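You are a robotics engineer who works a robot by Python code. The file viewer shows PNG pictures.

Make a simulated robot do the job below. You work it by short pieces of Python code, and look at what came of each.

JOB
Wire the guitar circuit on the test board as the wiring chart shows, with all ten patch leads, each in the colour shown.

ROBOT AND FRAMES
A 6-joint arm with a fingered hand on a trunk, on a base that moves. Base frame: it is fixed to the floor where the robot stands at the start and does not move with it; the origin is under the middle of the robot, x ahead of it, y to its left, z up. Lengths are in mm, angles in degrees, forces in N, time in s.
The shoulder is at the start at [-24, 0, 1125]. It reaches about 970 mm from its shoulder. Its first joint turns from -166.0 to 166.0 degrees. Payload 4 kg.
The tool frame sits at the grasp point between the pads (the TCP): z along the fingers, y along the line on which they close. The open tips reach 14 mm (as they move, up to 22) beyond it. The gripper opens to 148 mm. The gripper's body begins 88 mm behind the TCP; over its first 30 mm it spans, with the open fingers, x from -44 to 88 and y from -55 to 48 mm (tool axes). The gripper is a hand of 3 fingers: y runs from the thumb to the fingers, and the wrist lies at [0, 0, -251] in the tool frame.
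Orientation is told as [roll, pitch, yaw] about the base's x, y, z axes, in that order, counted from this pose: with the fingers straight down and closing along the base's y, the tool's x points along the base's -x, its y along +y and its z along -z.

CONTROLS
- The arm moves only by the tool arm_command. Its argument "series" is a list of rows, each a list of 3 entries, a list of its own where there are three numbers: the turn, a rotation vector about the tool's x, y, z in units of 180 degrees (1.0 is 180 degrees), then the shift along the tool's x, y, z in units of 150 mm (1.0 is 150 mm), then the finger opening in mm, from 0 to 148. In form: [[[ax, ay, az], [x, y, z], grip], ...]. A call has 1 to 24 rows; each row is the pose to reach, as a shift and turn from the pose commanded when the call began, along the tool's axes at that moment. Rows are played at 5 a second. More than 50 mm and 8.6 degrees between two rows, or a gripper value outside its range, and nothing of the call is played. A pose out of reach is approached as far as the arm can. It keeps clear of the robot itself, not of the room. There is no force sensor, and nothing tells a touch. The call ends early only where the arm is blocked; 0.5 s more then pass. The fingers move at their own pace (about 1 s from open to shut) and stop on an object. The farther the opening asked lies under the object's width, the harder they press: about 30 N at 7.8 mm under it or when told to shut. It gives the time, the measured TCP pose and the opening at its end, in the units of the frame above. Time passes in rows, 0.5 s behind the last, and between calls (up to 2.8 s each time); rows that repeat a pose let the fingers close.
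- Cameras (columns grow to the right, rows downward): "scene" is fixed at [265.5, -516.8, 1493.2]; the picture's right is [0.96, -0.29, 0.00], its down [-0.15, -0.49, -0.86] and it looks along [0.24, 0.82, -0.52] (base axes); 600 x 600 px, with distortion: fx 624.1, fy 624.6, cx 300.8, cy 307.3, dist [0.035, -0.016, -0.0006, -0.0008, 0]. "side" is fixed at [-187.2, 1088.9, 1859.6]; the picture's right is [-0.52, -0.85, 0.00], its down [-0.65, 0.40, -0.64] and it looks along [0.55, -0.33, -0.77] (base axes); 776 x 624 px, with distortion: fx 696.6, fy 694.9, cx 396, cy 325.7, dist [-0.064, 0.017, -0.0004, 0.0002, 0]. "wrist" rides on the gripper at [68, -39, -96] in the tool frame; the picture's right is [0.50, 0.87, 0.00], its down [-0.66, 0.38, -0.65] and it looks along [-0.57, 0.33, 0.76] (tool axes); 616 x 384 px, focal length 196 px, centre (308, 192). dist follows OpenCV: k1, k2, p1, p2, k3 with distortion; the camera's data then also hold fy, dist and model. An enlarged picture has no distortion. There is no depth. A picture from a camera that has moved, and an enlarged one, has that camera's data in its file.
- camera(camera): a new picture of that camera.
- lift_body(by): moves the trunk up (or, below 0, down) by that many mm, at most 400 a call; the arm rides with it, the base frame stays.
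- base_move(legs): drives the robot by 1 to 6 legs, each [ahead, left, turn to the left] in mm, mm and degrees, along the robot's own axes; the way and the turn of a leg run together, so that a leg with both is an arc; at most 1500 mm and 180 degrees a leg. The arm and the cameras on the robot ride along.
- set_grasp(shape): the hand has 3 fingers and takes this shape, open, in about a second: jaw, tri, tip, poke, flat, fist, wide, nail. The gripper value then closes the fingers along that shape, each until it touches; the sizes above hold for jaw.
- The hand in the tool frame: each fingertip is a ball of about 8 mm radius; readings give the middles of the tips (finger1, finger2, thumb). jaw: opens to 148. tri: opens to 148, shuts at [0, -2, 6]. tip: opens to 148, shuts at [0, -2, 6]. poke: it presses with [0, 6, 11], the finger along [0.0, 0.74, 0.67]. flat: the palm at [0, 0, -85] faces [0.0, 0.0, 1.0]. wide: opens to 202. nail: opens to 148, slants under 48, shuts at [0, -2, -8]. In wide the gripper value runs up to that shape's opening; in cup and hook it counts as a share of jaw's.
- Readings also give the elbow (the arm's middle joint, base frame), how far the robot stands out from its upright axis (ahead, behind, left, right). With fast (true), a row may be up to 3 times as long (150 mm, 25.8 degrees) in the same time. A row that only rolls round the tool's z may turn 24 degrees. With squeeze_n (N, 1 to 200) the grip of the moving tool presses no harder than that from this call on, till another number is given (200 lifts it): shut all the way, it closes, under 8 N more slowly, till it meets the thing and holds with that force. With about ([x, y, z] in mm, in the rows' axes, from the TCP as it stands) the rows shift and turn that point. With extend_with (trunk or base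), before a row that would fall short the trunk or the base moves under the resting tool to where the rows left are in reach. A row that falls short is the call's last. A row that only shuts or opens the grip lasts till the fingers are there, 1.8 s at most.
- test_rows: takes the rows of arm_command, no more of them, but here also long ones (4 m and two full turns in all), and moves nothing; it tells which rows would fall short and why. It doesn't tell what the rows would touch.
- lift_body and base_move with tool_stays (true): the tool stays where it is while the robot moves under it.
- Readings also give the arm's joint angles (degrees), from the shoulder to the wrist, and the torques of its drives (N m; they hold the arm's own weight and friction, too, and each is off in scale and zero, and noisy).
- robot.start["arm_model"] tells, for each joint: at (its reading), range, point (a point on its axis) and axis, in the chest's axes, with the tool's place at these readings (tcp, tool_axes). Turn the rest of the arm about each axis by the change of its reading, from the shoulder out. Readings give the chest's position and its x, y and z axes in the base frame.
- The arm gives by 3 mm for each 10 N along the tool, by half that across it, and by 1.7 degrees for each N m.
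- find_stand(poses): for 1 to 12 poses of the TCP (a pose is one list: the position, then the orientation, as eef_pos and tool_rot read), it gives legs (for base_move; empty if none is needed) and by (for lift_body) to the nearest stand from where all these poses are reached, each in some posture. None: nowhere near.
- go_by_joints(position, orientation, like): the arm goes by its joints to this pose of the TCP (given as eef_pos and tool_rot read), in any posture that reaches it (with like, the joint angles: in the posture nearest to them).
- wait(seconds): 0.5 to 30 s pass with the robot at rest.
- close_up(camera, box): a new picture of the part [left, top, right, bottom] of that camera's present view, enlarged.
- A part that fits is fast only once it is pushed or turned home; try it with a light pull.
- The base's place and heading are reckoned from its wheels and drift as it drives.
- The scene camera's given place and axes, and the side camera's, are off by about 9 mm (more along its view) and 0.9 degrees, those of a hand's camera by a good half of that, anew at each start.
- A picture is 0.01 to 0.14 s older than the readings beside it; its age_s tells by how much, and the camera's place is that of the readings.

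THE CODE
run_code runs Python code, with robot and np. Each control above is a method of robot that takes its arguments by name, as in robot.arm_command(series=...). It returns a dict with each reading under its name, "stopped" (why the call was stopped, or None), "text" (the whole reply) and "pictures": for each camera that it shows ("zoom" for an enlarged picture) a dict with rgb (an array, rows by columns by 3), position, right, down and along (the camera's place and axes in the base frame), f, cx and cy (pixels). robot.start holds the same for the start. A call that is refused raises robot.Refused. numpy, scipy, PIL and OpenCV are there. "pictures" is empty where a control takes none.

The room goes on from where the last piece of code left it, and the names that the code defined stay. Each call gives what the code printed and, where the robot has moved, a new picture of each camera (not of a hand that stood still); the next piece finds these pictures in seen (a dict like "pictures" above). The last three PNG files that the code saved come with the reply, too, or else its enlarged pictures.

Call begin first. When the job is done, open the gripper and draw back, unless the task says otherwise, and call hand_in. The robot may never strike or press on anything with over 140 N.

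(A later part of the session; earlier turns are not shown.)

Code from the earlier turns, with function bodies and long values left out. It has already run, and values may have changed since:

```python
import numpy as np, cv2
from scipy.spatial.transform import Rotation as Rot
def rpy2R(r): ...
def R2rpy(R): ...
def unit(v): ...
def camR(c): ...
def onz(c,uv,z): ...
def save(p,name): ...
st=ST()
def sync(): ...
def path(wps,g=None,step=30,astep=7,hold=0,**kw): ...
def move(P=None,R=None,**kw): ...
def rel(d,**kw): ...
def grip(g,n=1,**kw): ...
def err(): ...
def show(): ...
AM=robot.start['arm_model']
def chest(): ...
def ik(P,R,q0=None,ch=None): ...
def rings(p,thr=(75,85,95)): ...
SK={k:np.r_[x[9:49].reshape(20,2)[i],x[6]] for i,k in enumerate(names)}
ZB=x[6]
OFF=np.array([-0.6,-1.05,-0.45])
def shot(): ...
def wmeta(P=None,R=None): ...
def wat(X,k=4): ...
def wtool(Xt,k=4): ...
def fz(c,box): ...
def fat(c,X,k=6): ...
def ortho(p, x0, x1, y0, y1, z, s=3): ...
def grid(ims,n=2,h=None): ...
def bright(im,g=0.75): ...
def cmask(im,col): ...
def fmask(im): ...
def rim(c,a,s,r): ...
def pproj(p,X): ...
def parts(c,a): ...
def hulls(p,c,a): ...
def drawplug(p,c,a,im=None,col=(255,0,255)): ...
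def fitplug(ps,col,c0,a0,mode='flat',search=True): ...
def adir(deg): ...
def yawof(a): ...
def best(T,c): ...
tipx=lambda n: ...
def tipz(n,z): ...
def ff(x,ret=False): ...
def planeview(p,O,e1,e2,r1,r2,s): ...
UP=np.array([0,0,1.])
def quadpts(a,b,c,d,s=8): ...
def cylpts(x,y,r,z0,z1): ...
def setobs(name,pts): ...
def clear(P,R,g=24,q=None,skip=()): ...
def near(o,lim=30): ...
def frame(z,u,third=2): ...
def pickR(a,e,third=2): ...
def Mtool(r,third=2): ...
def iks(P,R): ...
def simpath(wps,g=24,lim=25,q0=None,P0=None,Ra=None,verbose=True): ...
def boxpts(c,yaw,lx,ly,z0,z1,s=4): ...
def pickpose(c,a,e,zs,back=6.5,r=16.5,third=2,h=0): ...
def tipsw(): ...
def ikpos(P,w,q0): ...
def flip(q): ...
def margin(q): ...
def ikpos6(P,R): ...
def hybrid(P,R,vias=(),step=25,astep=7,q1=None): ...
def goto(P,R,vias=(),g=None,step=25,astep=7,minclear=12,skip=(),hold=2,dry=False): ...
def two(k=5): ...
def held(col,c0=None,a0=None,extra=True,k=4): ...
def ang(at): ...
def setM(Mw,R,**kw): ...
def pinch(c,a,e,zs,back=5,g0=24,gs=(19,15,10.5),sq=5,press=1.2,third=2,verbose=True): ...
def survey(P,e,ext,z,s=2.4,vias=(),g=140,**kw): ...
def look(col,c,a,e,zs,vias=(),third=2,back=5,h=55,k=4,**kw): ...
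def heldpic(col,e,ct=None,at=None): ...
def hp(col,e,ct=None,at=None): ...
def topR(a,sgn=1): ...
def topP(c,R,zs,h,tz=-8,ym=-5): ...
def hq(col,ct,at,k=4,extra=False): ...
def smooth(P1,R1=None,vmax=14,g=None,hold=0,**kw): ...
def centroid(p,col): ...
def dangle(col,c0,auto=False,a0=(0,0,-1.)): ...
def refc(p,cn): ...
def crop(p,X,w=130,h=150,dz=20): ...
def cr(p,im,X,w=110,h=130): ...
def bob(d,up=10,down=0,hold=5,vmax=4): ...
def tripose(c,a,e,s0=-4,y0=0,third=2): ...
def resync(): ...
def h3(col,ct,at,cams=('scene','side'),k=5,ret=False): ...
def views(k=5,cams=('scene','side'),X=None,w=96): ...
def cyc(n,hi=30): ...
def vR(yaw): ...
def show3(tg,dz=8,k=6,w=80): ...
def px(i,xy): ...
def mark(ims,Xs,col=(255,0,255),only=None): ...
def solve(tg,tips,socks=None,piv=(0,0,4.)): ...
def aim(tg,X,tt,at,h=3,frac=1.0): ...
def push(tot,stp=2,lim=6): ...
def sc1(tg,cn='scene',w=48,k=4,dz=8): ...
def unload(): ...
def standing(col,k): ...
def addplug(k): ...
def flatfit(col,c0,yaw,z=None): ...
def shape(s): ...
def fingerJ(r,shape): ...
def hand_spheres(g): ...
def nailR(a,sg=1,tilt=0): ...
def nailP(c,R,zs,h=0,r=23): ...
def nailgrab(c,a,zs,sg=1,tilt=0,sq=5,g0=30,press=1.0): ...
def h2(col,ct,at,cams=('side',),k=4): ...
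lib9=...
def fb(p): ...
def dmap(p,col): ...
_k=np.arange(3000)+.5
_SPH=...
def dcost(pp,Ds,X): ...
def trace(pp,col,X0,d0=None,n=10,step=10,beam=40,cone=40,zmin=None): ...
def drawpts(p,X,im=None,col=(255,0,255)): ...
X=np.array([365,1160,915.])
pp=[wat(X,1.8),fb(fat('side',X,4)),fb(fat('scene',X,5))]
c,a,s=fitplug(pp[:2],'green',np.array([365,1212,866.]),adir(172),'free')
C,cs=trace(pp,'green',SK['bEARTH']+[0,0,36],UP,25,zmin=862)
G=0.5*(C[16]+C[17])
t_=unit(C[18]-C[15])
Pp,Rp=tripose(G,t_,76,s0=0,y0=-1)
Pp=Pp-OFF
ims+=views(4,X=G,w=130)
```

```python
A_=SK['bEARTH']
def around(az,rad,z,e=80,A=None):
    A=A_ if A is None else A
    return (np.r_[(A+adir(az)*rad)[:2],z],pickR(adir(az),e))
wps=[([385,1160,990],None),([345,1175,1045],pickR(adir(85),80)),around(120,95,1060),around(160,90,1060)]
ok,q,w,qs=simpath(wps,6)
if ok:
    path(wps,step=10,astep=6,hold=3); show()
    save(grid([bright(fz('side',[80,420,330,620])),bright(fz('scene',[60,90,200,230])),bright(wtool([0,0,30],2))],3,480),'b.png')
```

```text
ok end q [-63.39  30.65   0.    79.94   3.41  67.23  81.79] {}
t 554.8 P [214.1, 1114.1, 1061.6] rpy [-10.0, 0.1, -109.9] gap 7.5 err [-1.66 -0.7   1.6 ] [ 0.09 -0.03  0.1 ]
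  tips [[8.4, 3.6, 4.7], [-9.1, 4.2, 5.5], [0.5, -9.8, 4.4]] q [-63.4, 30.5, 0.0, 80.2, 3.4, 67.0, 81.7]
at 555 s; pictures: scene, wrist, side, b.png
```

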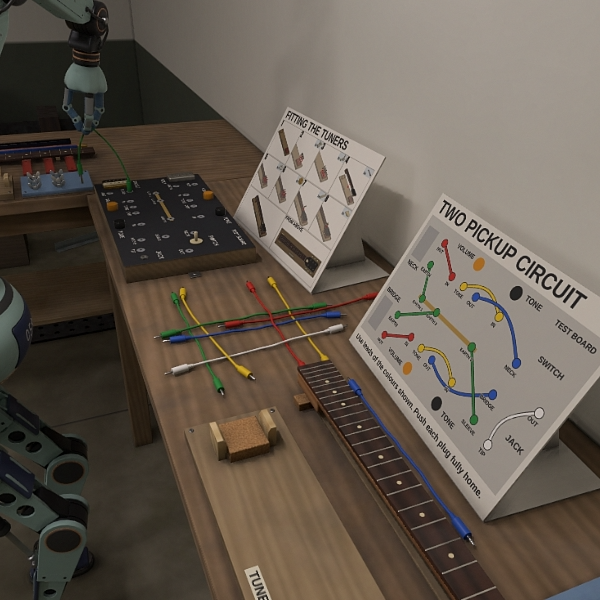

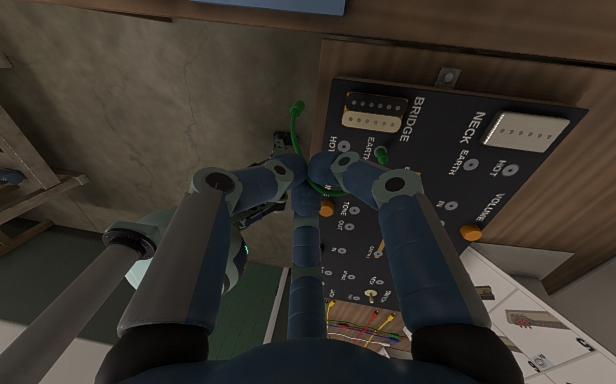

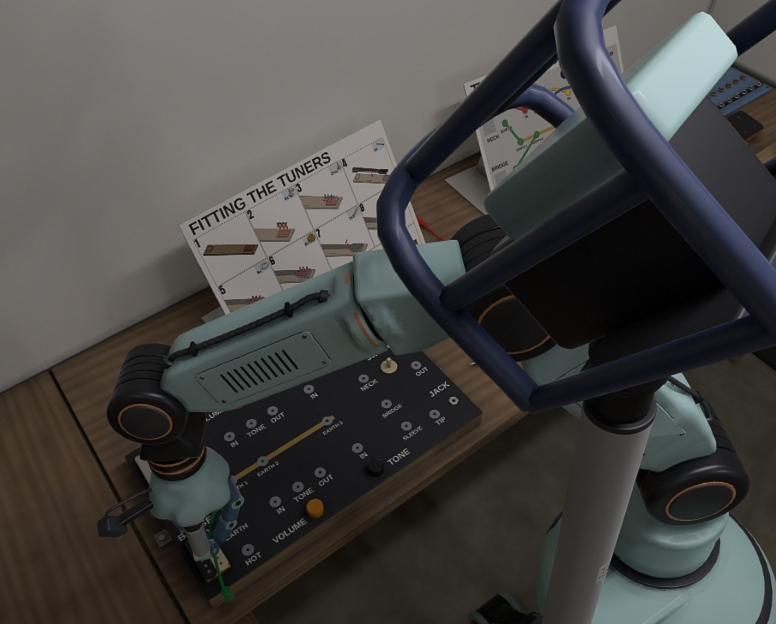

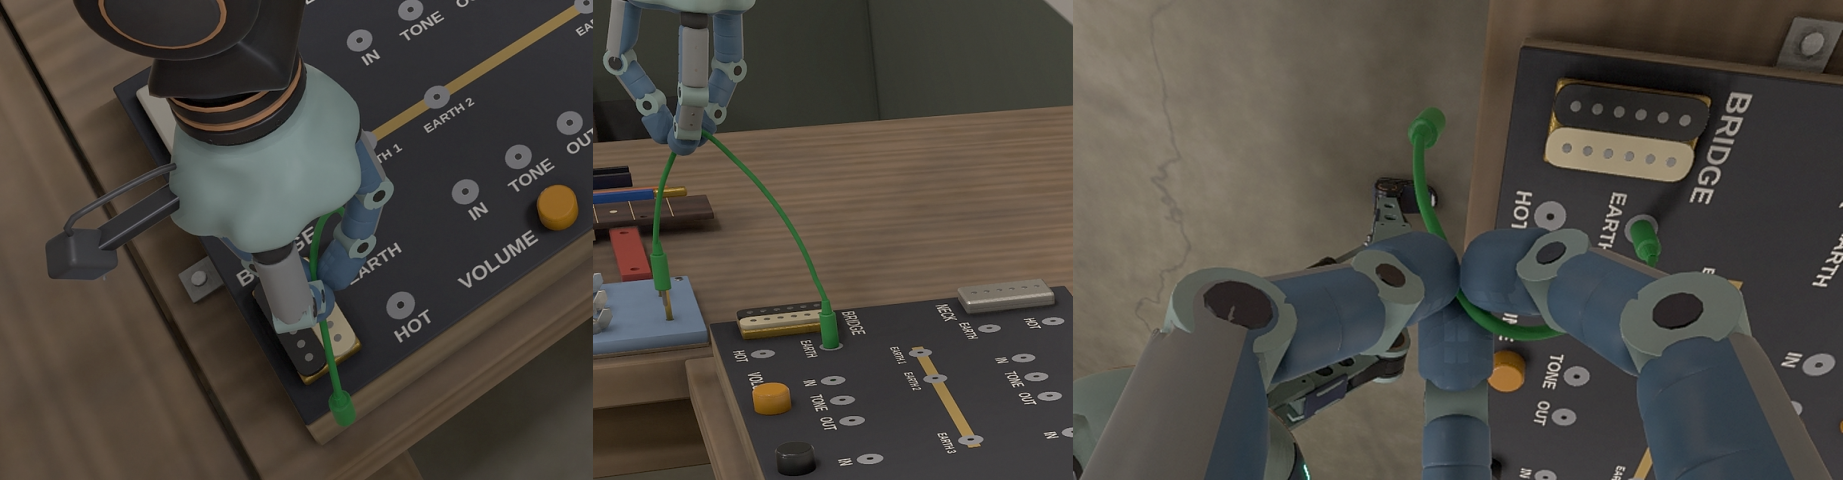

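```python
wps=[around(200,90,1060),around(240,95,1055),around(285,100,1050)]
ok,q,w,qs=simpath(wps,6); ims=[]
def pic2(w=150):
    X=st.P+[0,0,-30]; return [cr(p,bright(p),X,w,w) for p in (fat('scene',X,4),)]+[bright(wtool([0,0,20],3))]
if ok:
    path(wps,step=10,astep=6,hold=2); grip(4,3,squeeze_n=1); show(); ims+=pic2()
    for rad,z,e in ((135,1035,72),(165,1025,68)):
        P_,R_=around(285,rad,z,e); move(P_,R_,step=4,hold=2); show(); print(st.r['joint torques']); ims+=pic2()
    save(grid(ims,2,330),'b.png')
```

```text
ok end q [-54.22  26.2    0.    87.6  -14.91  68.87 -44.52] {}
t 562.5 P [326.4, 986.7, 1050.6] rpy [-10.0, -0.4, 14.8] gap 6.1 err [ 0.18 -0.72  0.6 ] [ 0.1  -0.39 -0.2 ]
  tips [[9.9, 4.0, 5.7], [-8.9, 4.1, 5.9], [0.8, -10.1, 5.2]] q [-54.3, 25.9, 0.0, 88.1, -15.2, 68.4, -44.0]
t 565.3 P [334.2, 954.4, 1034.3] rpy [-17.8, 0.2, 14.8] gap 3.9 err [-1.07  0.78 -0.7 ] [ 0.14  0.24 -0.2 ]
  tips [[8.8, 5.6, 5.7], [-9.0, 4.9, 5.8], [-0.1, -9.7, 5.9]] q [-53.8, 27.5, 0.0, 89.5, -20.9, 71.4, -41.8]
[-0.85, -17.66, 0.31, -8.02, -0.84, 0.67, -0.07]
t 567.8 P [341.9, 925.1, 1025.8] rpy [-21.9, 0.1, 14.9] gap 3.4 err [-1.14  0.46  0.8 ] [ 0.07  0.12 -0.1 ]
  tips [[9.0, 4.4, 5.8], [-7.5, 5.1, 5.9], [-0.1, -9.7, 5.9]] q [-52.5, 27.4, 0.0, 92.3, -24.4, 71.6, -40.9]
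[-2.33, -16.82, 0.46, -7.62, -0.38, 0.36, -0.07]
at 568 s; pictures: scene, wrist, side, b.png
```

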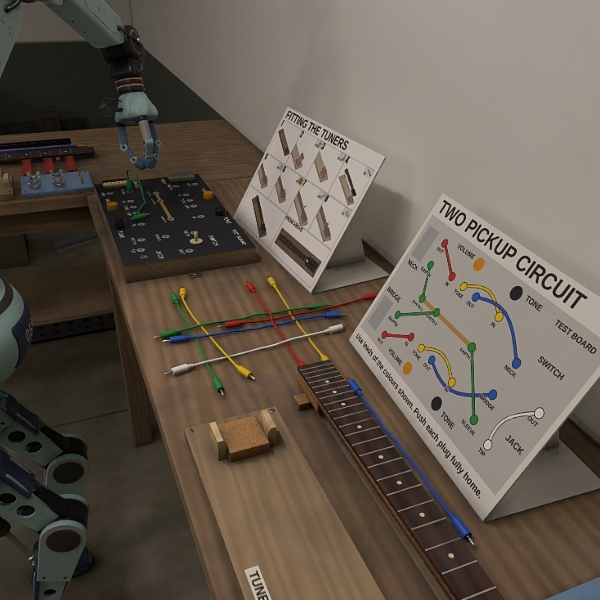

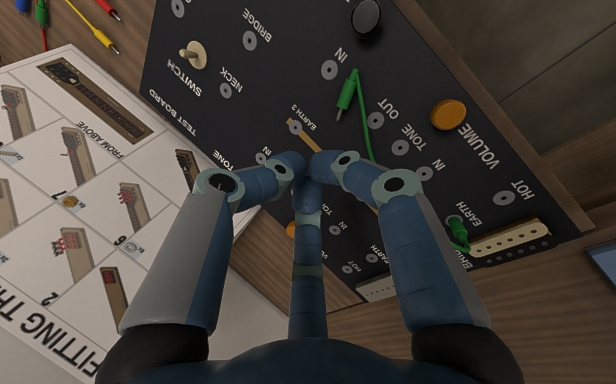

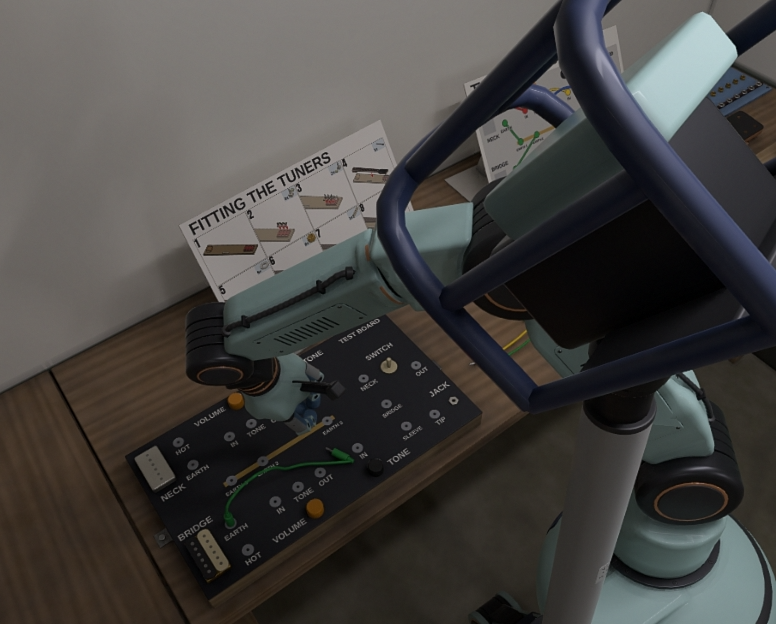

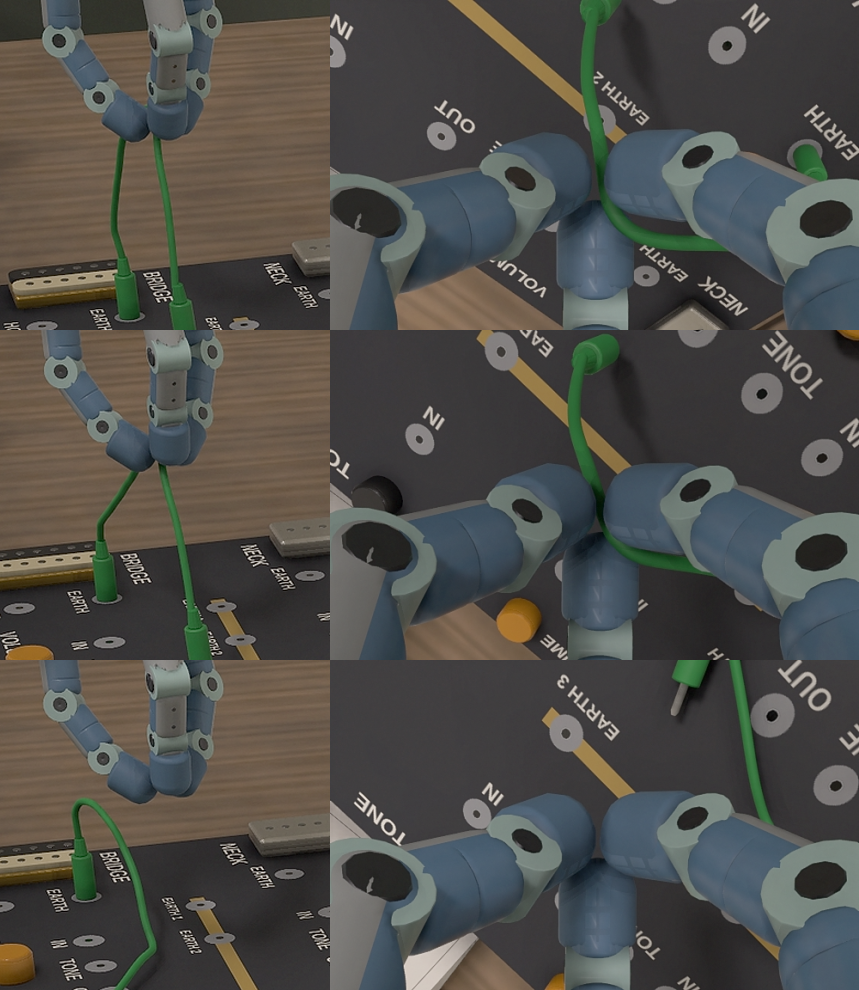

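```python
def bsurvey(P=(365,940,1090),e=(0,18,-25),ext=(180,540,760,1200),s=2.2,z=None,**kw):
    T,im=survey(list(P),list(e),ext,ZB+4 if z is None else z,s=s,**kw); return T,im
T4,im=bsurvey(P=(345,930,1080)); save(im,'a.png')
c,a,pp=standing('green','bEARTH')
```

```text
ok end q [-36.26  20.77   0.    90.06  11.81  72.2  -33.27] {}
bEARTH centre [-0.01 -0.51 13.33] axis [-0.    0.03 -1.  ] 361
at 572 s; pictures: scene, wrist, side, a.png
```

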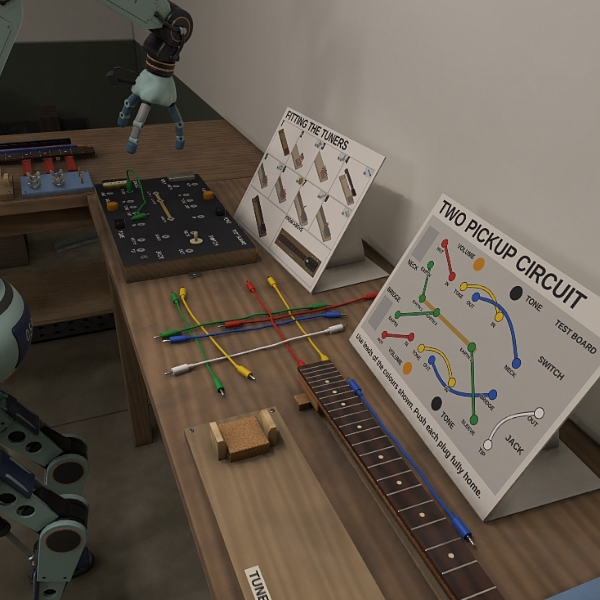

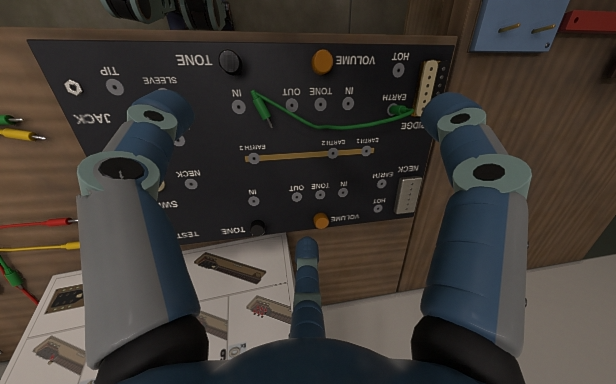

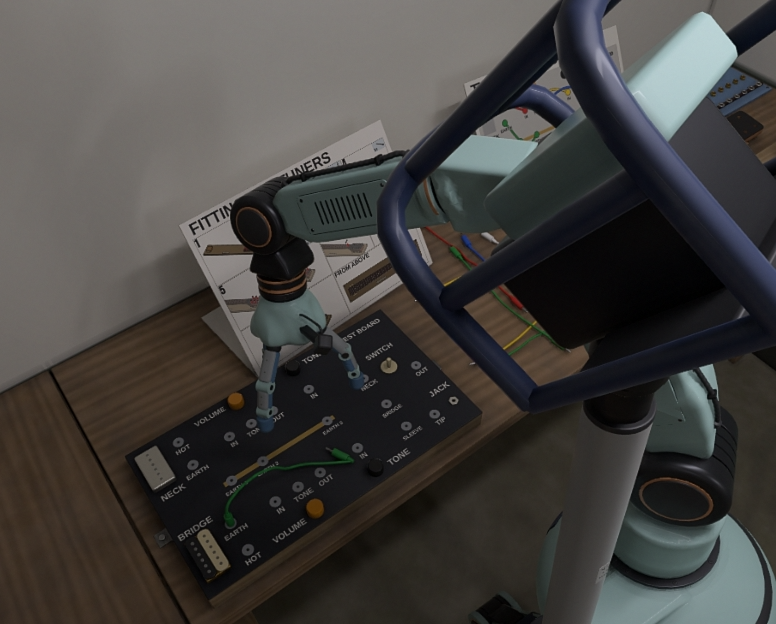

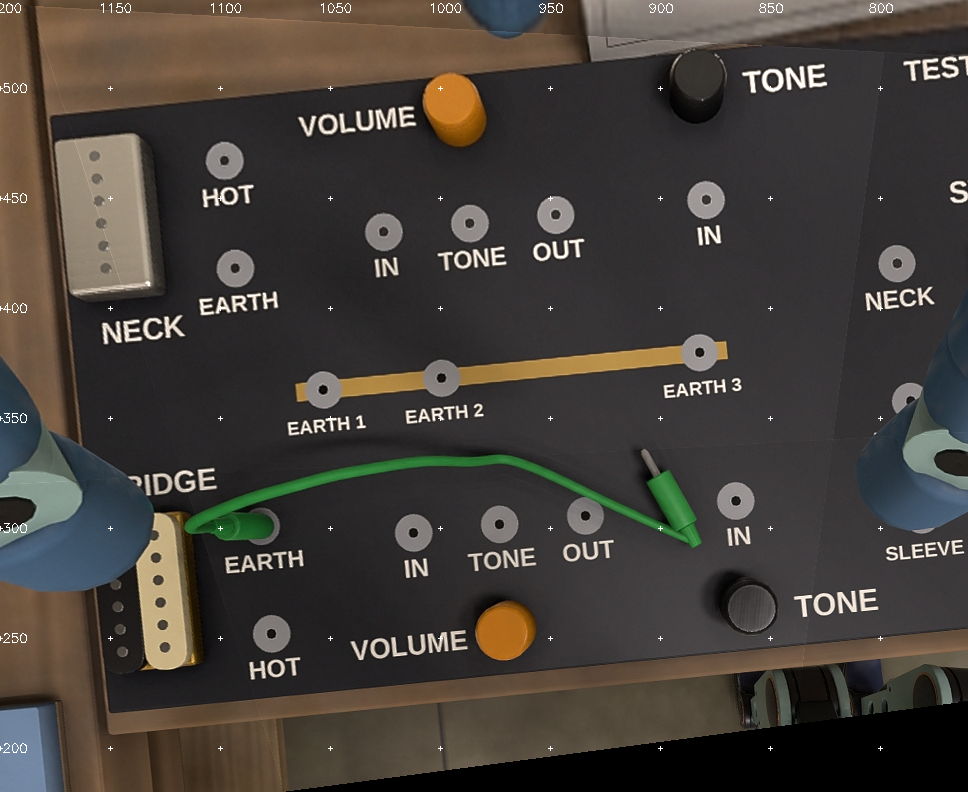

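```python
show()
c=np.array([314,895,ZB+6.]); p=wat(c+[0,20,0],3)
c,a,s=fitplug([p],'green',c,adir(28),'flat'); print(c,yawof(a),s)
ps=fat('side',np.array([300,980,910.]),4); pc=fat('scene',np.array([300,980,910.]),6)
save(grid([drawplug(p,c,a),bright(ps),bright(pc)],3,520),'a.png')
print(st.r['stands out'], st.r['chest position'])
```

```text
t 571.7 P [345.2, 929.5, 1079.5] rpy [0.0, 18.0, -24.9] gap 140.4 err [ 0.2 -0.5 -0.5] [-0.   0.   0.1]
  tips [[67.4, 39.2, 5.5], [-66.6, 38.4, 6.3], [-0.1, -78.1, 6.0]] q [-36.1, 20.8, 0.0, 90.1, 11.9, 72.2, -33.5]
[311.94 894.92 907.11] 29.85762567006961 532.8366167037603
[475.0, 278.0, 406.0, 260.0] [-51.6, 599.5, 1129.2]
at 572 s; pictures: a.png
```

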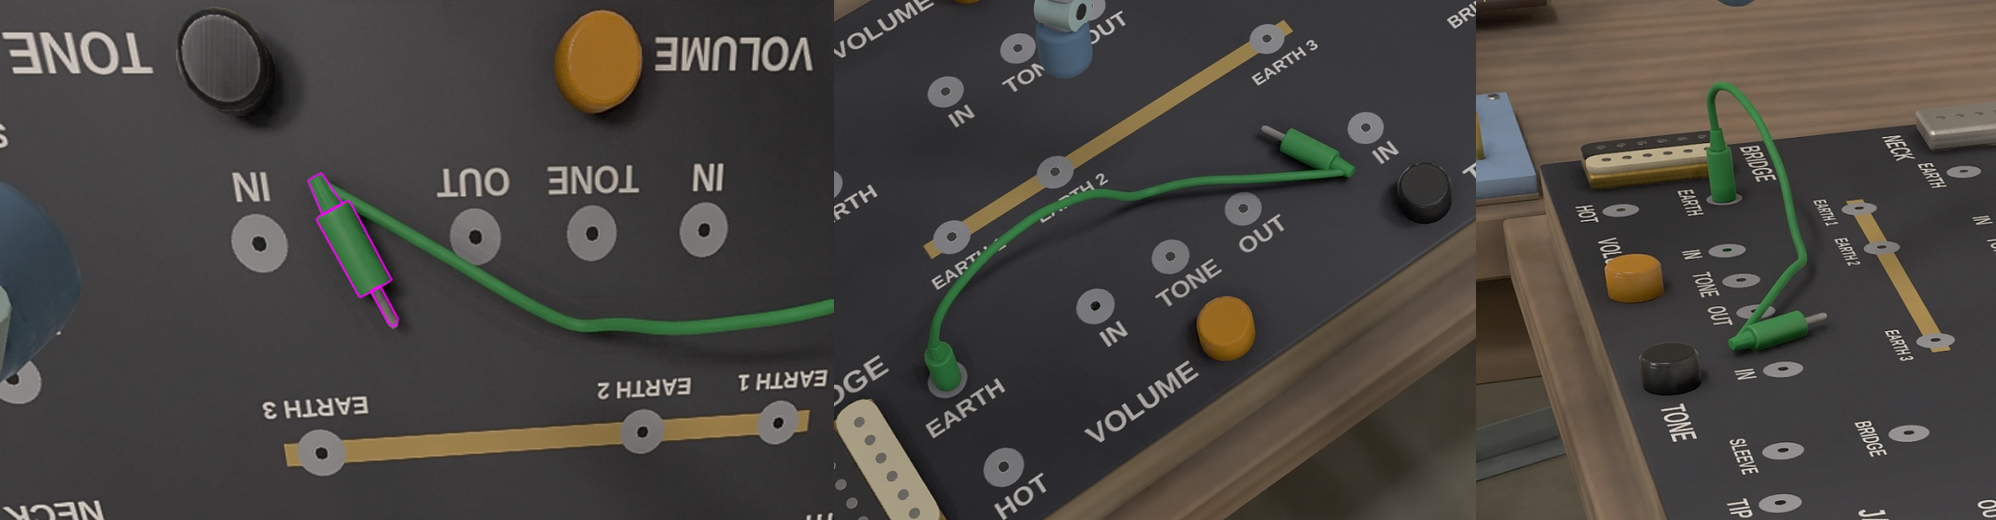

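```python
shape('nail')
R=vR(-25)
goto([345,930,960],R,g=0)
print(near(clear(np.array([345,930,ZB+2.]),R,0),30), near(clear(np.array([322,868,ZB+2.]),R,0),30))
move(np.array([345,930,ZB+10])-OFF,step=15); move(np.array([345,930,ZB+1.5])-OFF,step=3,hold=1); print(tipsw()[:,2]-ZB, err()[0])
path([(np.array([340,895,ZB+1.5])-OFF,None),(np.array([326,868,ZB+1.5])-OFF,None)],step=5)
rel([8,5,0],step=5); rel([0,0,70],step=20,g=60,hold=3)
p=wat(np.array([300,880,907.]),3); save(bright(p),'a.png')
```

```text
ok end q [-43.29  24.91   0.   104.58  -7.34  45.2  -16.89] {}
{'board': (5.5, 'f2')} {'board': (5.5, 'f2'), 'knobs': (26.8, 'f2')}
[10.7  11.19 10.32] [1.1  1.05 1.14]
at 583 s; pictures: scene, wrist, side, a.png
```

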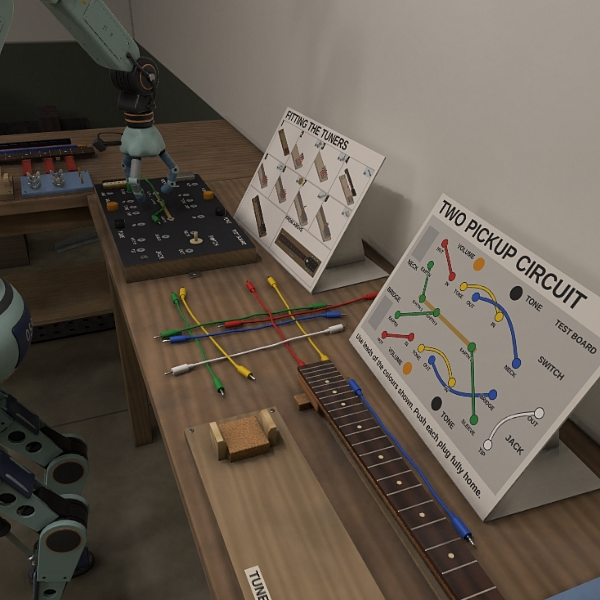

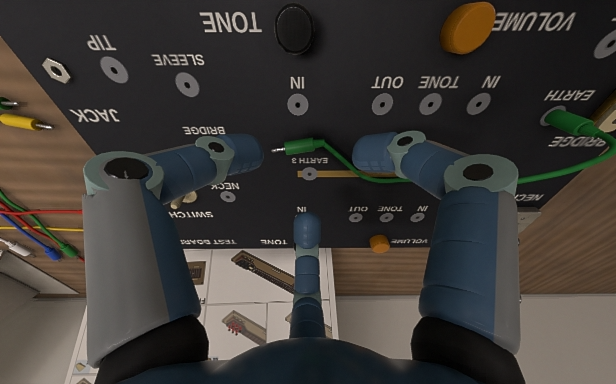

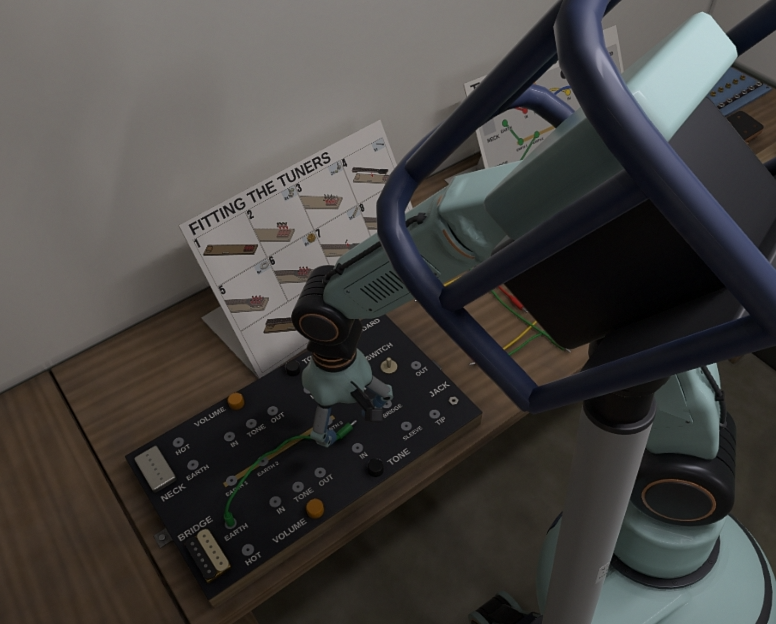

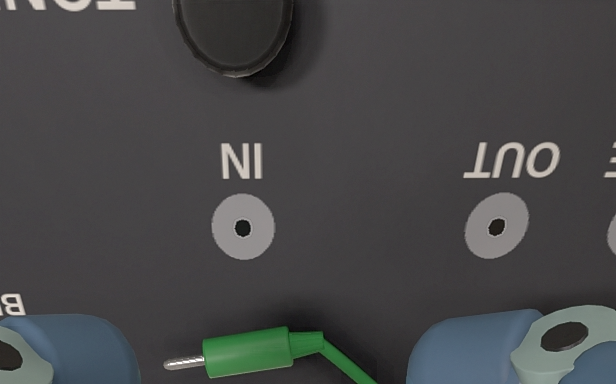

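```python
print(err())
p0=shot(); c0=onz(p0,(298,146),ZB+6); print(c0)
p=wat(c0,4); c,a,s=fitplug([p],'green',c0,adir(-88),'flat'); print(c,yawof(a),s)
save(drawplug(p,c,a),'a.png')
for sg in (1,-1):
    R=nailR(a,sg); print(sg,R2rpy(R),ikpos6(c+[0,0,10],R))
```

```text
(array([ 0.5 , -0.25,  0.14]), array([ 0.18, -0.08, -0.  ]))
[346.24 866.62 907.11]
[346.2  868.25 907.11] -74.73445802448353 407.73925349455095
1 [  0.     0.   105.27] [ -36.9    24.68    0.    113.76   -7.81   35.73 -152.37]
-1 [  0.     0.   -74.73] [-36.91  24.66   0.   113.79  -7.82  35.71  27.65]
at 583 s; pictures: a.png
```

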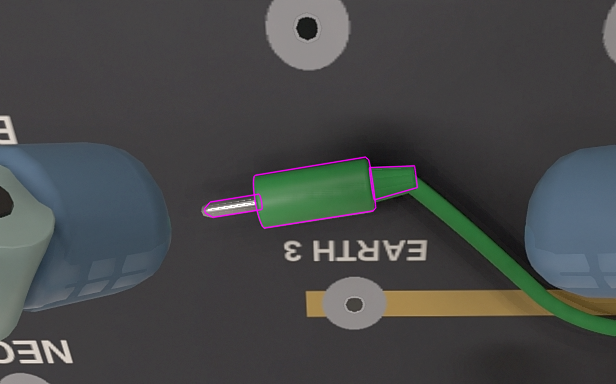

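```python
R=nailR(a,-1); move(nailP(c,R,ZB,45),R,g=30,hold=2)
nailgrab(c,a,ZB,sg=-1)
rel([0,0,16],step=4); rel([0,8,30],step=8,hold=1)
save(bright(wtool([0,-5,-6],3)),'a.png'); show()
```

```text
down [ 0.37  0.68 -0.16] [7.66 6.92 6.89]
shut 13.7 [[10.8, 7.9, -9.5], [-9.0, 7.1, -8.7], [-0.2, -16.6, -7.9]] [ 0.27  0.68 -0.06]
t 592.2 P [351.2, 878.3, 946.1] rpy [0.0, 0.2, -74.7] gap 13.6 err [-0.43 -0.32 -0.26] [0.19 0.05 0.03]
  tips [[10.8, 7.9, -9.5], [-9.0, 7.1, -8.7], [-0.2, -16.6, -7.9]] q [-37.6, 22.5, 0.0, 111.0, -6.9, 40.4, 27.3]
at 592 s; pictures: scene, wrist, side, a.png
```

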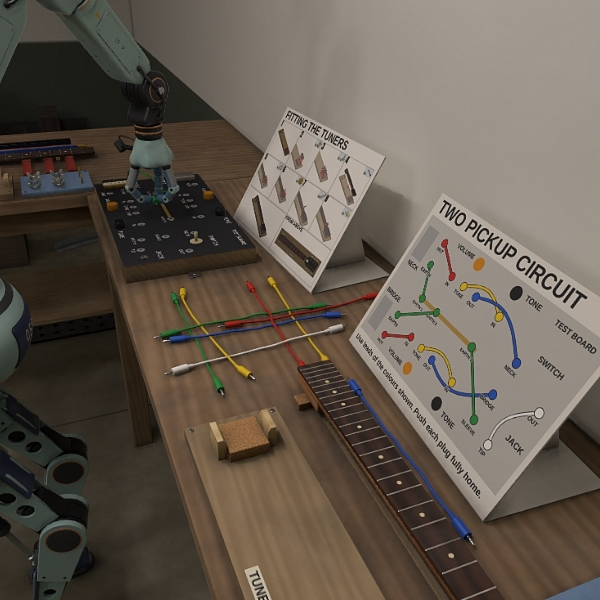

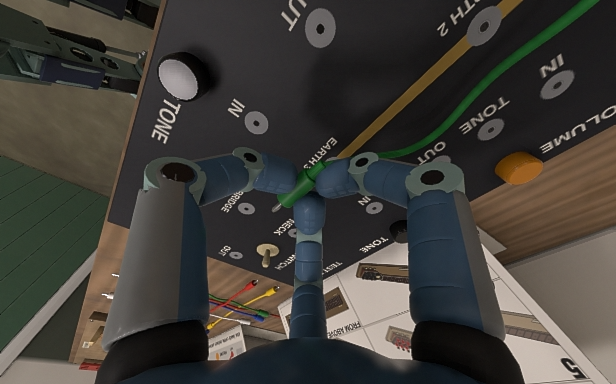

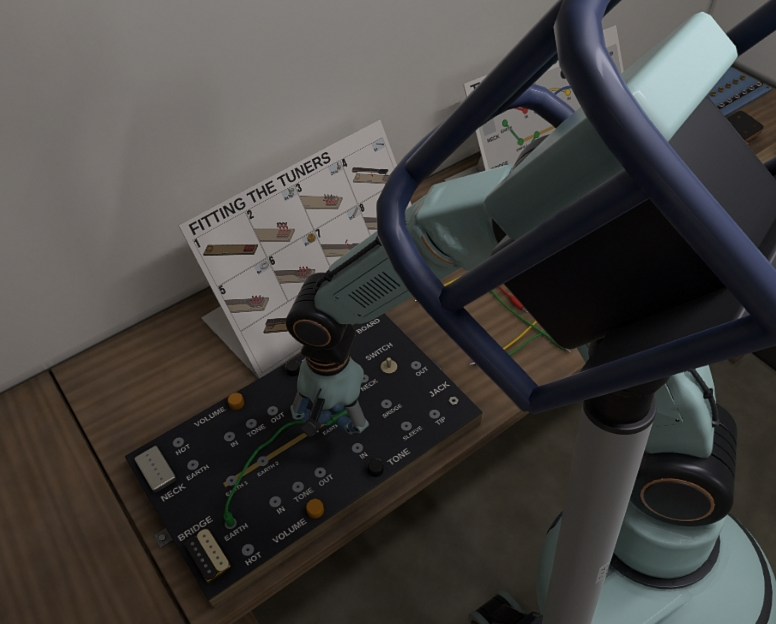

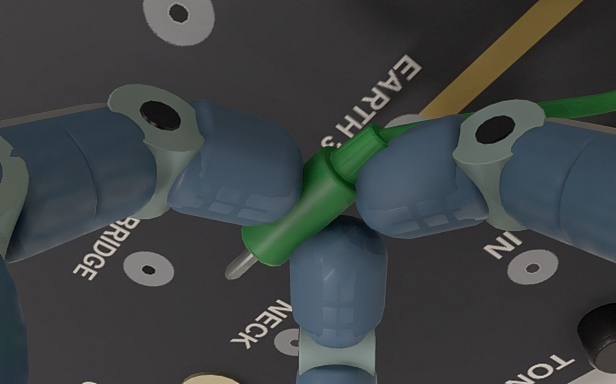

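```python
A=SK['bEARTH']
def pol(az,rad,z): return np.r_[(A+adir(az)*rad)[:2],z]
wps=[(pol(-80,185,1000),vR(-80)),(pol(-100,175,1010),vR(-100)),(pol(-125,170,990),vR(-125)),(pol(-135,170,940),vR(-135)),(pol(-135,175,905),vR(-135))]
ok,q,w,qs=simpath(wps,10); print([x[0] for x in wps])
if ok:
    path(wps,step=14,astep=5,hold=1)
    X=st.P; save(grid([bright(fat('side',X+[40,40,30],3)),bright(fat('scene',X+[40,40,30],5))],2,600),'a.png')
```

```text
ok end q [-62.01  24.3    0.   122.69 -13.45  30.12 118.38] {'knobs': (17.8, 'f0'), 'board': (19.6, 'f0')}
[array([ 332.46,  901.83, 1000.  ]), array([ 269.94,  911.67, 1010.  ]), array([202.83, 944.76, 990.  ]), array([180.13, 963.81, 940.  ]), array([176.59, 960.27, 905.  ])]
t: 595.5
eef_pos: [216.0, 937.5, 995.0]
tool_rot: [0.2, 0.3, -119.6]
finger_gap: 13.6
shape: nail
fingertips: [[9.7, 8.3, -10.0], [-9.0, 7.1, -8.7], [-0.2, -16.6, -7.9]]
joint angles: [-57.1, 13.2, 0.0, 119.5, -9.6, 43.3, 93.2]
joint torques: [-1.07, -13.05, 0.38, -6.7, 0.09, 0.01, -0.08]
elbow: [90.7, 701.8, 1466.9]
out of reach, approached as far as the arm can: row 15 (row 15: the arm would meet the robot's body; short by 4.0 mm and 1.0 degrees)
joints allow a turn about the tool's z of: [80.0, -260.0]
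trunk travel left (down, up): [-275.0, 42.0]
robot x, y, heading: [4.7, 598.2, -0.0]
stands out: [276.0, 278.0, 447.0, 260.0]
chest position: [-51.6, 599.7, 1129.0]
chest axes: [[0.9912, -0.0019, -0.1322], [0.002, 1.0, 0.0001], [0.1322, -0.0003, 0.9912]]
Traceback (most recent call last):
  File "code91", line 6, in <module>
    path(wps,step=14,astep=5,hold=1)
    ~~~~^^^^^^^^^^^^^^^^^^^^^^^^^^^^
RuntimeError: move fell short
at 596 s; pictures: scene, wrist, side
```

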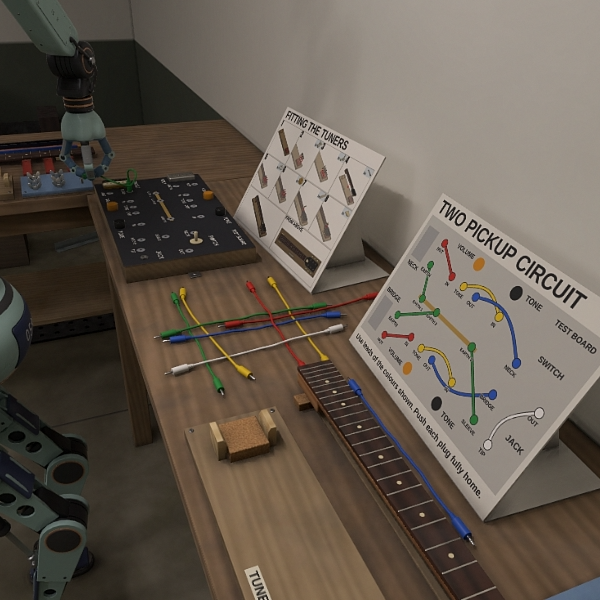

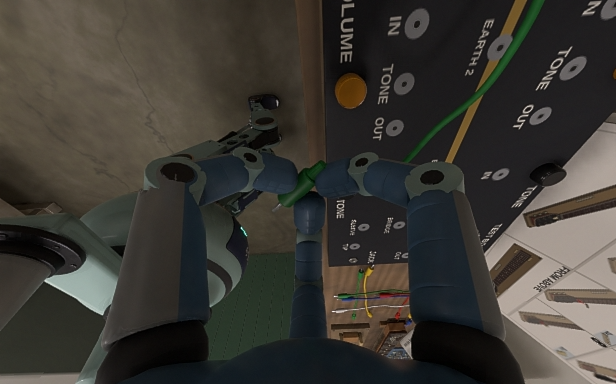

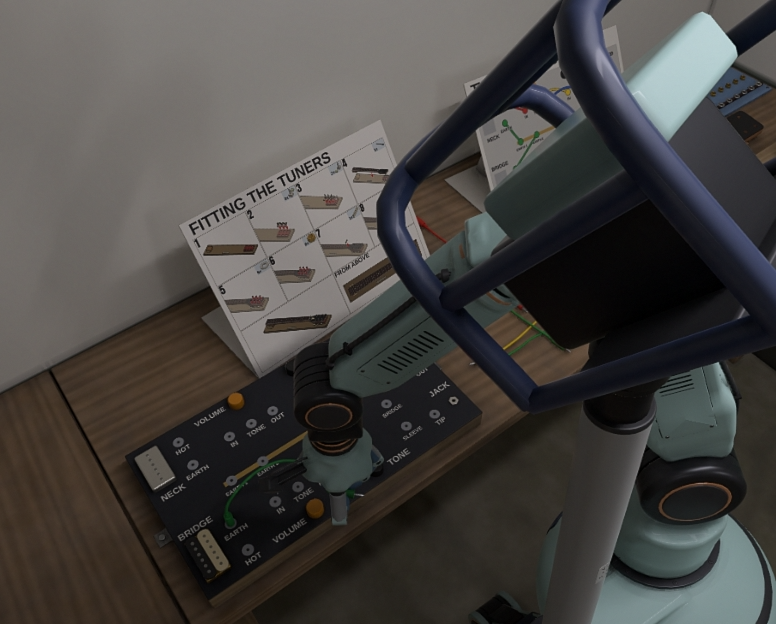

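```python
c0,C0=chest(); b0=np.array([4.7,598.2,0])
print(np.array(AM['point']))
def chest_at(bx,by,h):
    Z=Rot.from_euler('z',h,degrees=True).as_matrix(); return np.array([bx,by,0])+Z@(c0-b0),Z@C0
def ikc(P,R,ch):
    w=ch[1].T@(P-R[:,2]*251-ch[0]); j1=-np.degrees(np.arctan2(w[1],w[0])); bestq=None
    for j7 in (-100,0,100):
        q,r=ik(np.array(P,float),R,np.array([j1,25,0,90,0,60,j7]),ch)
        if r<0.5: return q
    return np.r_[q[:4],[r]*3]*np.r_[1,1,1,1,-1,-1,-1]
tests={'nHOT':(SK['nHOT']+[0,0,20],vR(0)),'nHOTup':(SK['nHOT']+[0,0,200],vR(0)),'bHOT':(SK['bHOT']+[0,0,20],vR(0)),'hang':(np.array([180,1080,860.]),pickR(adir(180),120)),'hang2':(np.array([200,850,860.]),pickR(adir(180),120)),
 'B2':(np.array([596,210,865.]),vR(0)),'B2up':(np.array([500,300,1250.]),vR(0)),'GY':(np.array([384,272,865.]),vR(0)),'prop':(np.array([470,640,880.]),pickR(adir(-85),78)),'carry':(np.array([470,850,1250.]),vR(0))}
for cand in [(4.7,598.2,0),(0,600,35),(-10,680,35),(-40,700,30)]:
    ch=chest_at(*cand); print(cand)
    for k,(P,R) in tests.items(): print('   ',k,np.round(ikc(P,R,ch)))
```

```text
[[  30.     0.  -167.5]
 [  30.     0.     0. ]
 [  34.     7.   112. ]
 [  61.8   56.4  370.7]
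 [ 118.5  156.8  390.1]
 [ 232.5  358.6  351.5]
 [ 241.8  358.6  282.1]]
(4.7, 598.2, 0)
    nHOT [-46.  62.   0.  40.  -6.  73. -42.]
    nHOTup [-48.  61.   0.  12.  -9.  -9.  -9.]
    bHOT [-61.  37.   0.  92.  -9.  47. -23.]
    hang [-80.  44.   0. 107. 116. -42. -46.]
    hang2 [-68.  29.   0. 147.  -4.  -4.  -4.]
    B2 [  37.   49.    0.   86. -118. -118. -118.]
    B2up [  33.   35.    0.   35.    4.  104. -121.]
    GY [  39.   38.    0.  100.    8.   37. -135.]
    prop [-11.  32.   0. 106. -22.  38. -66.]
    carry [-30.  21.   0.  58.  -4.  94. -61.]
(0, 600, 35)
    nHOT [-12.  64.   0.  32.  -2.  77. -43.]
    nHOTup [-12.  59.   0.  12. -15. -15. -15.]
    bHOT [-27.  36.   0.  89.  -5.  48. -26.]
    hang [-46.  41.   0. 104. 120. -42. -49.]
    hang2 [-34.  26.   0. 145.  -2.  -2.  -2.]
    B2 [  66.   82.    0.   12.    7.   83. -122.]
    B2up [  68.   36.    0.   39.    7.  102. -122.]
    GY [  73.   40.    0.  102.   12.   36. -138.]
    prop [ 23.  33.   0. 105. -15.  37. -71.]
    carry [  7.  22.   0.  55.   1.  95. -62.]
(-10, 680, 35)
    nHOT [ -6.  50.   0.  58.  -1.  64. -49.]
    nHOTup [ -6.  44.   0.  41.  -1.  88. -49.]
    bHOT [-21.  28.   0. 104.  -4.  41. -31.]
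    hang [-43.  34.   0. 120. 108. -36. -37.]
    hang2 [-26.  25.   0. 147. -39. -39. -39.]
    B2 [  76.   58.    0.   75. -127. -127. -127.]
    B2up [  87.   18.    0.   87. -173. -173. -173.]
    GY [  78.   48.    0.   87.   11.   44. -141.]
    prop [ 32.  34.   0. 105. -14.  35. -81.]
    carry [ 16.  17.   0.  63.   2.  92. -71.]
(-40, 700, 30)
    nHOT [ -8.  53.   0.  54.  -1.  66. -52.]
    nHOTup [ -8.  48.   0.  34.  -1.  91. -52.]
    bHOT [-22.  28.   0. 104.  -4.  41. -35.]
    hang [-43.  33.   0. 123. 102. -34. -35.]
    hang2 [-21.  24.   0. 147. -40. -40. -40.]
    B2 [  71.   61.    0.   68. -139. -139. -139.]
    B2up [  81.   22.    0.   82. -180. -180. -180.]
    GY [  73.   52.    0.   77.   10.   49. -139.]
    prop [ 30.  37.   0.  98. -13.  38. -84.]
    carry [ 14.  22.   0.  56.   2.  95. -74.]
at 596 s; pictures: none, as the robot has not moved
```

```python
move(np.array([290,930,1000.]),vR(-100),step=14,astep=5,hold=2)
st.Z=np.eye(3); st.T=np.zeros(3)
def upd(r):
    r=dict(r); r['raw']=(r['eef_pos'],r['tool_rot'])
    st.P=st.Z@np.array(r['eef_pos'],float)+st.T; st.R=st.Z@rpy2R(r['tool_rot']); st.q=np.array(r['joint angles'],float)
    r['eef_pos']=np.round(st.P,1).tolist(); r['tool_rot']=np.round(R2rpy(st.R),1).tolist()
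    r['chest position']=st.Z@np.array(r['chest position'])+st.T; r['chest axes']=np.array(r['chest axes'])@st.Z.T
    st.r=r
    if r.get('stopped'): print('STOPPED:',r['stopped'])
    return r
def regfit(ps,tol=14):
    A=[];B=[];names=list(SK); S=np.array([SK[k] for k in names])
    for p in ps:
        for uv,sz in rings(p):
            X=onz(p,uv,ZB); d=np.linalg.norm(S-X,axis=1); i=d.argmin()
            if d[i]<tol and unit(p['position']-X)[2]>0.6: A.append(X);B.append(S[i])
    A=np.array(A);B=np.array(B); ca,cb=A.mean(0),B.mean(0); a,b=(A-ca)[:,:2],(B-cb)[:,:2]
    th=np.arctan2((a[:,0]*b[:,1]-a[:,1]*b[:,0]).sum(),(a*b).sum()); Z=Rot.from_euler('z',th).as_matrix(); T=cb-Z@ca
    res=np.linalg.norm(A@Z.T+T-B,axis=1); print('n',len(A),'shift',cb-ca,'deg %.2f'%np.degrees(th),'scale %.4f'%np.sqrt((b*b).sum()/(a*a).sum()),'res',res.round(1))
    return Z,T
def regapply(Z,T):
    st.Z=Z@st.Z; st.T=Z@st.T+T; st.Pc=Z@st.Pc+T; st.Rc=Z@st.Rc; upd(robot.wait(seconds=0.5))
def sockpics(k=3,keys=None):
    m=wmeta(); out=[];seenuv=[]
    for n,X in SK.items():
        if keys and n not in keys: continue
        q=(X-m['position'])@camR(m).T
        if q[2]<20 or unit(m['position']-X)[2]<0.62: continue
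        uv=pproj(m,X)
        if not(15<uv[0]<600 and 15<uv[1]<370) or any(abs(uv[0]-u[0])<70 and abs(uv[1]-u[1])<42 for u in seenuv): continue
        seenuv.append(uv); out.append(wat(X,k))
    return out
ps=sockpics(); print(len(ps)); Z,T=regfit(ps); show()
```

```text
9
n 19 shift [0.82 0.77 0.  ] deg -0.05 scale 0.9980 res [0.1 0.1 0.2 0.1 0.1 0.2 0.6 0.1 0.1 0.1 0.1 0.5 0.1 0.1 0.1 0.1 0.1 0.1 0.1]
t 597.2 P [290.0, 929.4, 998.5] rpy [0.1, -0.3, -100.1] gap 13.6 err [ 0.  -0.6 -1.5] [-0.31 -0.05 -0.1 ]
  tips [[9.7, 8.3, -10.0], [-9.0, 7.1, -8.7], [-0.2, -16.6, -7.9]] q [-48.5, 17.1, 0.0, 110.8, -8.0, 47.4, 63.7]
at 597 s; pictures: scene, wrist, side, 814_zoom.png, 815_zoom.png, 816_zoom.png
```

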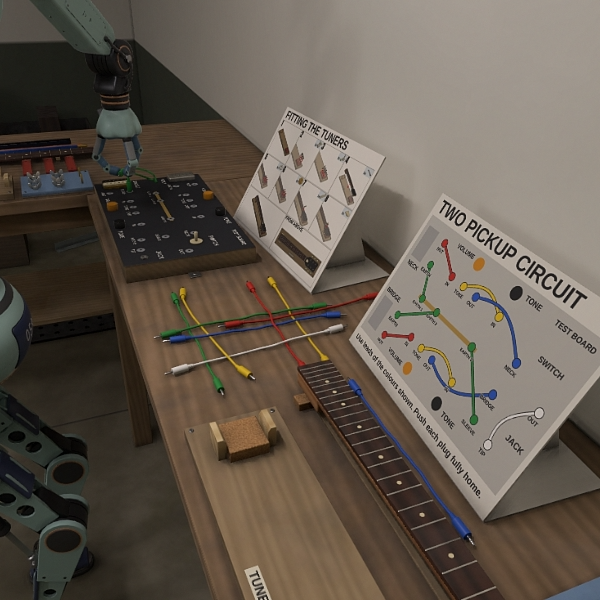

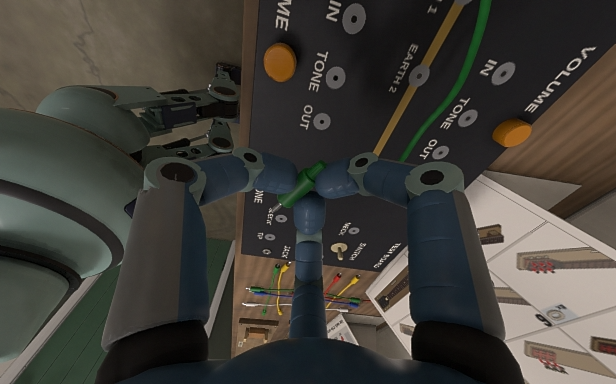

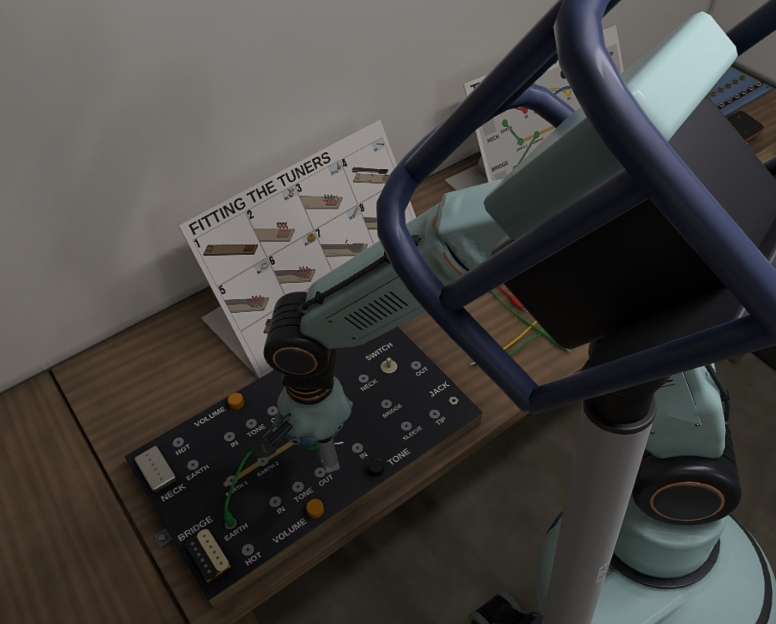

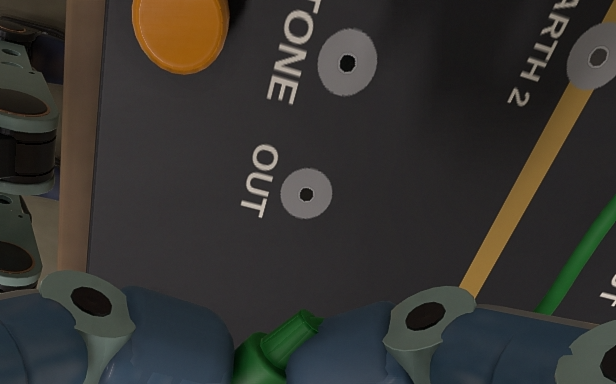

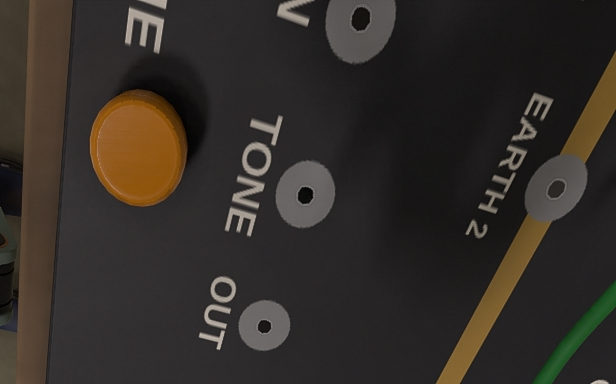

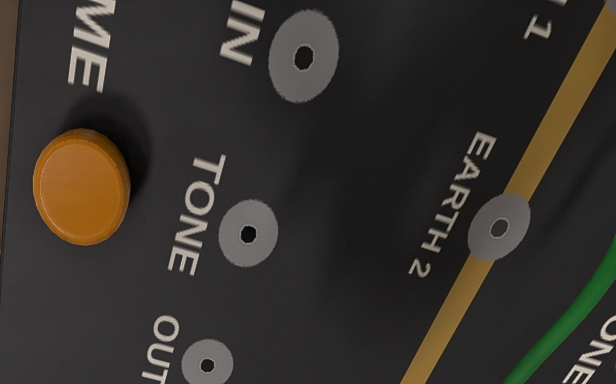

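```python
def blank(): save(np.zeros((8,8,3),np.uint8),'a.png')
def recal(n=6,d=2.0):
    E=[];Rr=[]
    for i in range(n):
        rel([0,0,d if i%2==0 else -d],hold=1); e=err(); E.append(e[0]);Rr.append(e[1])
    E=np.array(E);Rr=np.array(Rr); st.Pc=st.Pc+E.mean(0)-OFF; st.Rc=Rot.from_rotvec(np.radians(Rr.mean(0))).as_matrix()@st.Rc
    print('recal',E.mean(0)-OFF,E.std(0),Rr.mean(0),Rr.std(0))
recal()
r=robot.base_move(legs=[[0,0,30]],tool_stays=True); print(r['text']); upd(r)
sync(); recal(); ps=sockpics(); Z,T=regfit(ps); show(); blank()
```

```text
recal [ 2.43  1.22 -0.4 ] [0.41 0.9  0.47] [-0.26 -0.11 -0.12] [0.05 0.05 0.04]
t: 605.0
eef_pos: [293.8, 929.0, 998.5]
tool_rot: [-0.2, 0.0, -100.3]
finger_gap: 13.6
shape: nail
fingertips: [[9.7, 8.3, -10.0], [-9.0, 7.1, -8.7], [-0.2, -16.6, -7.9]]
joint angles: [-18.6, 15.9, 0.0, 109.4, -3.1, 47.6, 60.4]
joint torques: [-0.62, -15.15, 0.32, -7.04, -0.03, 0.02, -0.07]
elbow: [114.5, 717.9, 1454.9]
trunk travel left (down, up): [-275.0, 42.0]
robot x, y, heading: [3.1, 600.3, 29.6]
stands out: [482.0, 278.0, 366.0, 260.0]
chest position: [-44.5, 572.2, 1128.5]
chest axes: [[0.8616, 0.49, -0.1322], [-0.4943, 0.8693, 0.0], [0.115, 0.0654, 0.9912]]
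recal [0.1  0.83 0.7 ] [0.42 0.38 0.76] [-0.  -0.1 -0. ] [0.04 0.01 0.  ]
n 23 shift [ 0.25 -1.35  0.  ] deg -0.09 scale 0.9984 res [0.1 0.1 0.2 0.2 0.1 0.3 0.2 0.3 0.2 0.2 0.1 0.1 0.1 0.3 0.2 0.1 0.1 0.1 0.1 0.1 0.1 0.1 0.1]
t 608.1 P [293.0, 929.5, 998.9] rpy [-0.1, 0.0, -100.3] gap 13.6 err [-0.9  -0.33 -0.3 ] [-0.02  0.    0.  ]
  tips [[9.7, 8.3, -10.0], [-9.0, 7.1, -8.7], [-0.2, -16.6, -7.9]] q [-18.7, 15.9, 0.0, 109.4, -3.1, 47.6, 60.4]
at 608 s; pictures: scene, wrist, side, a.png
```

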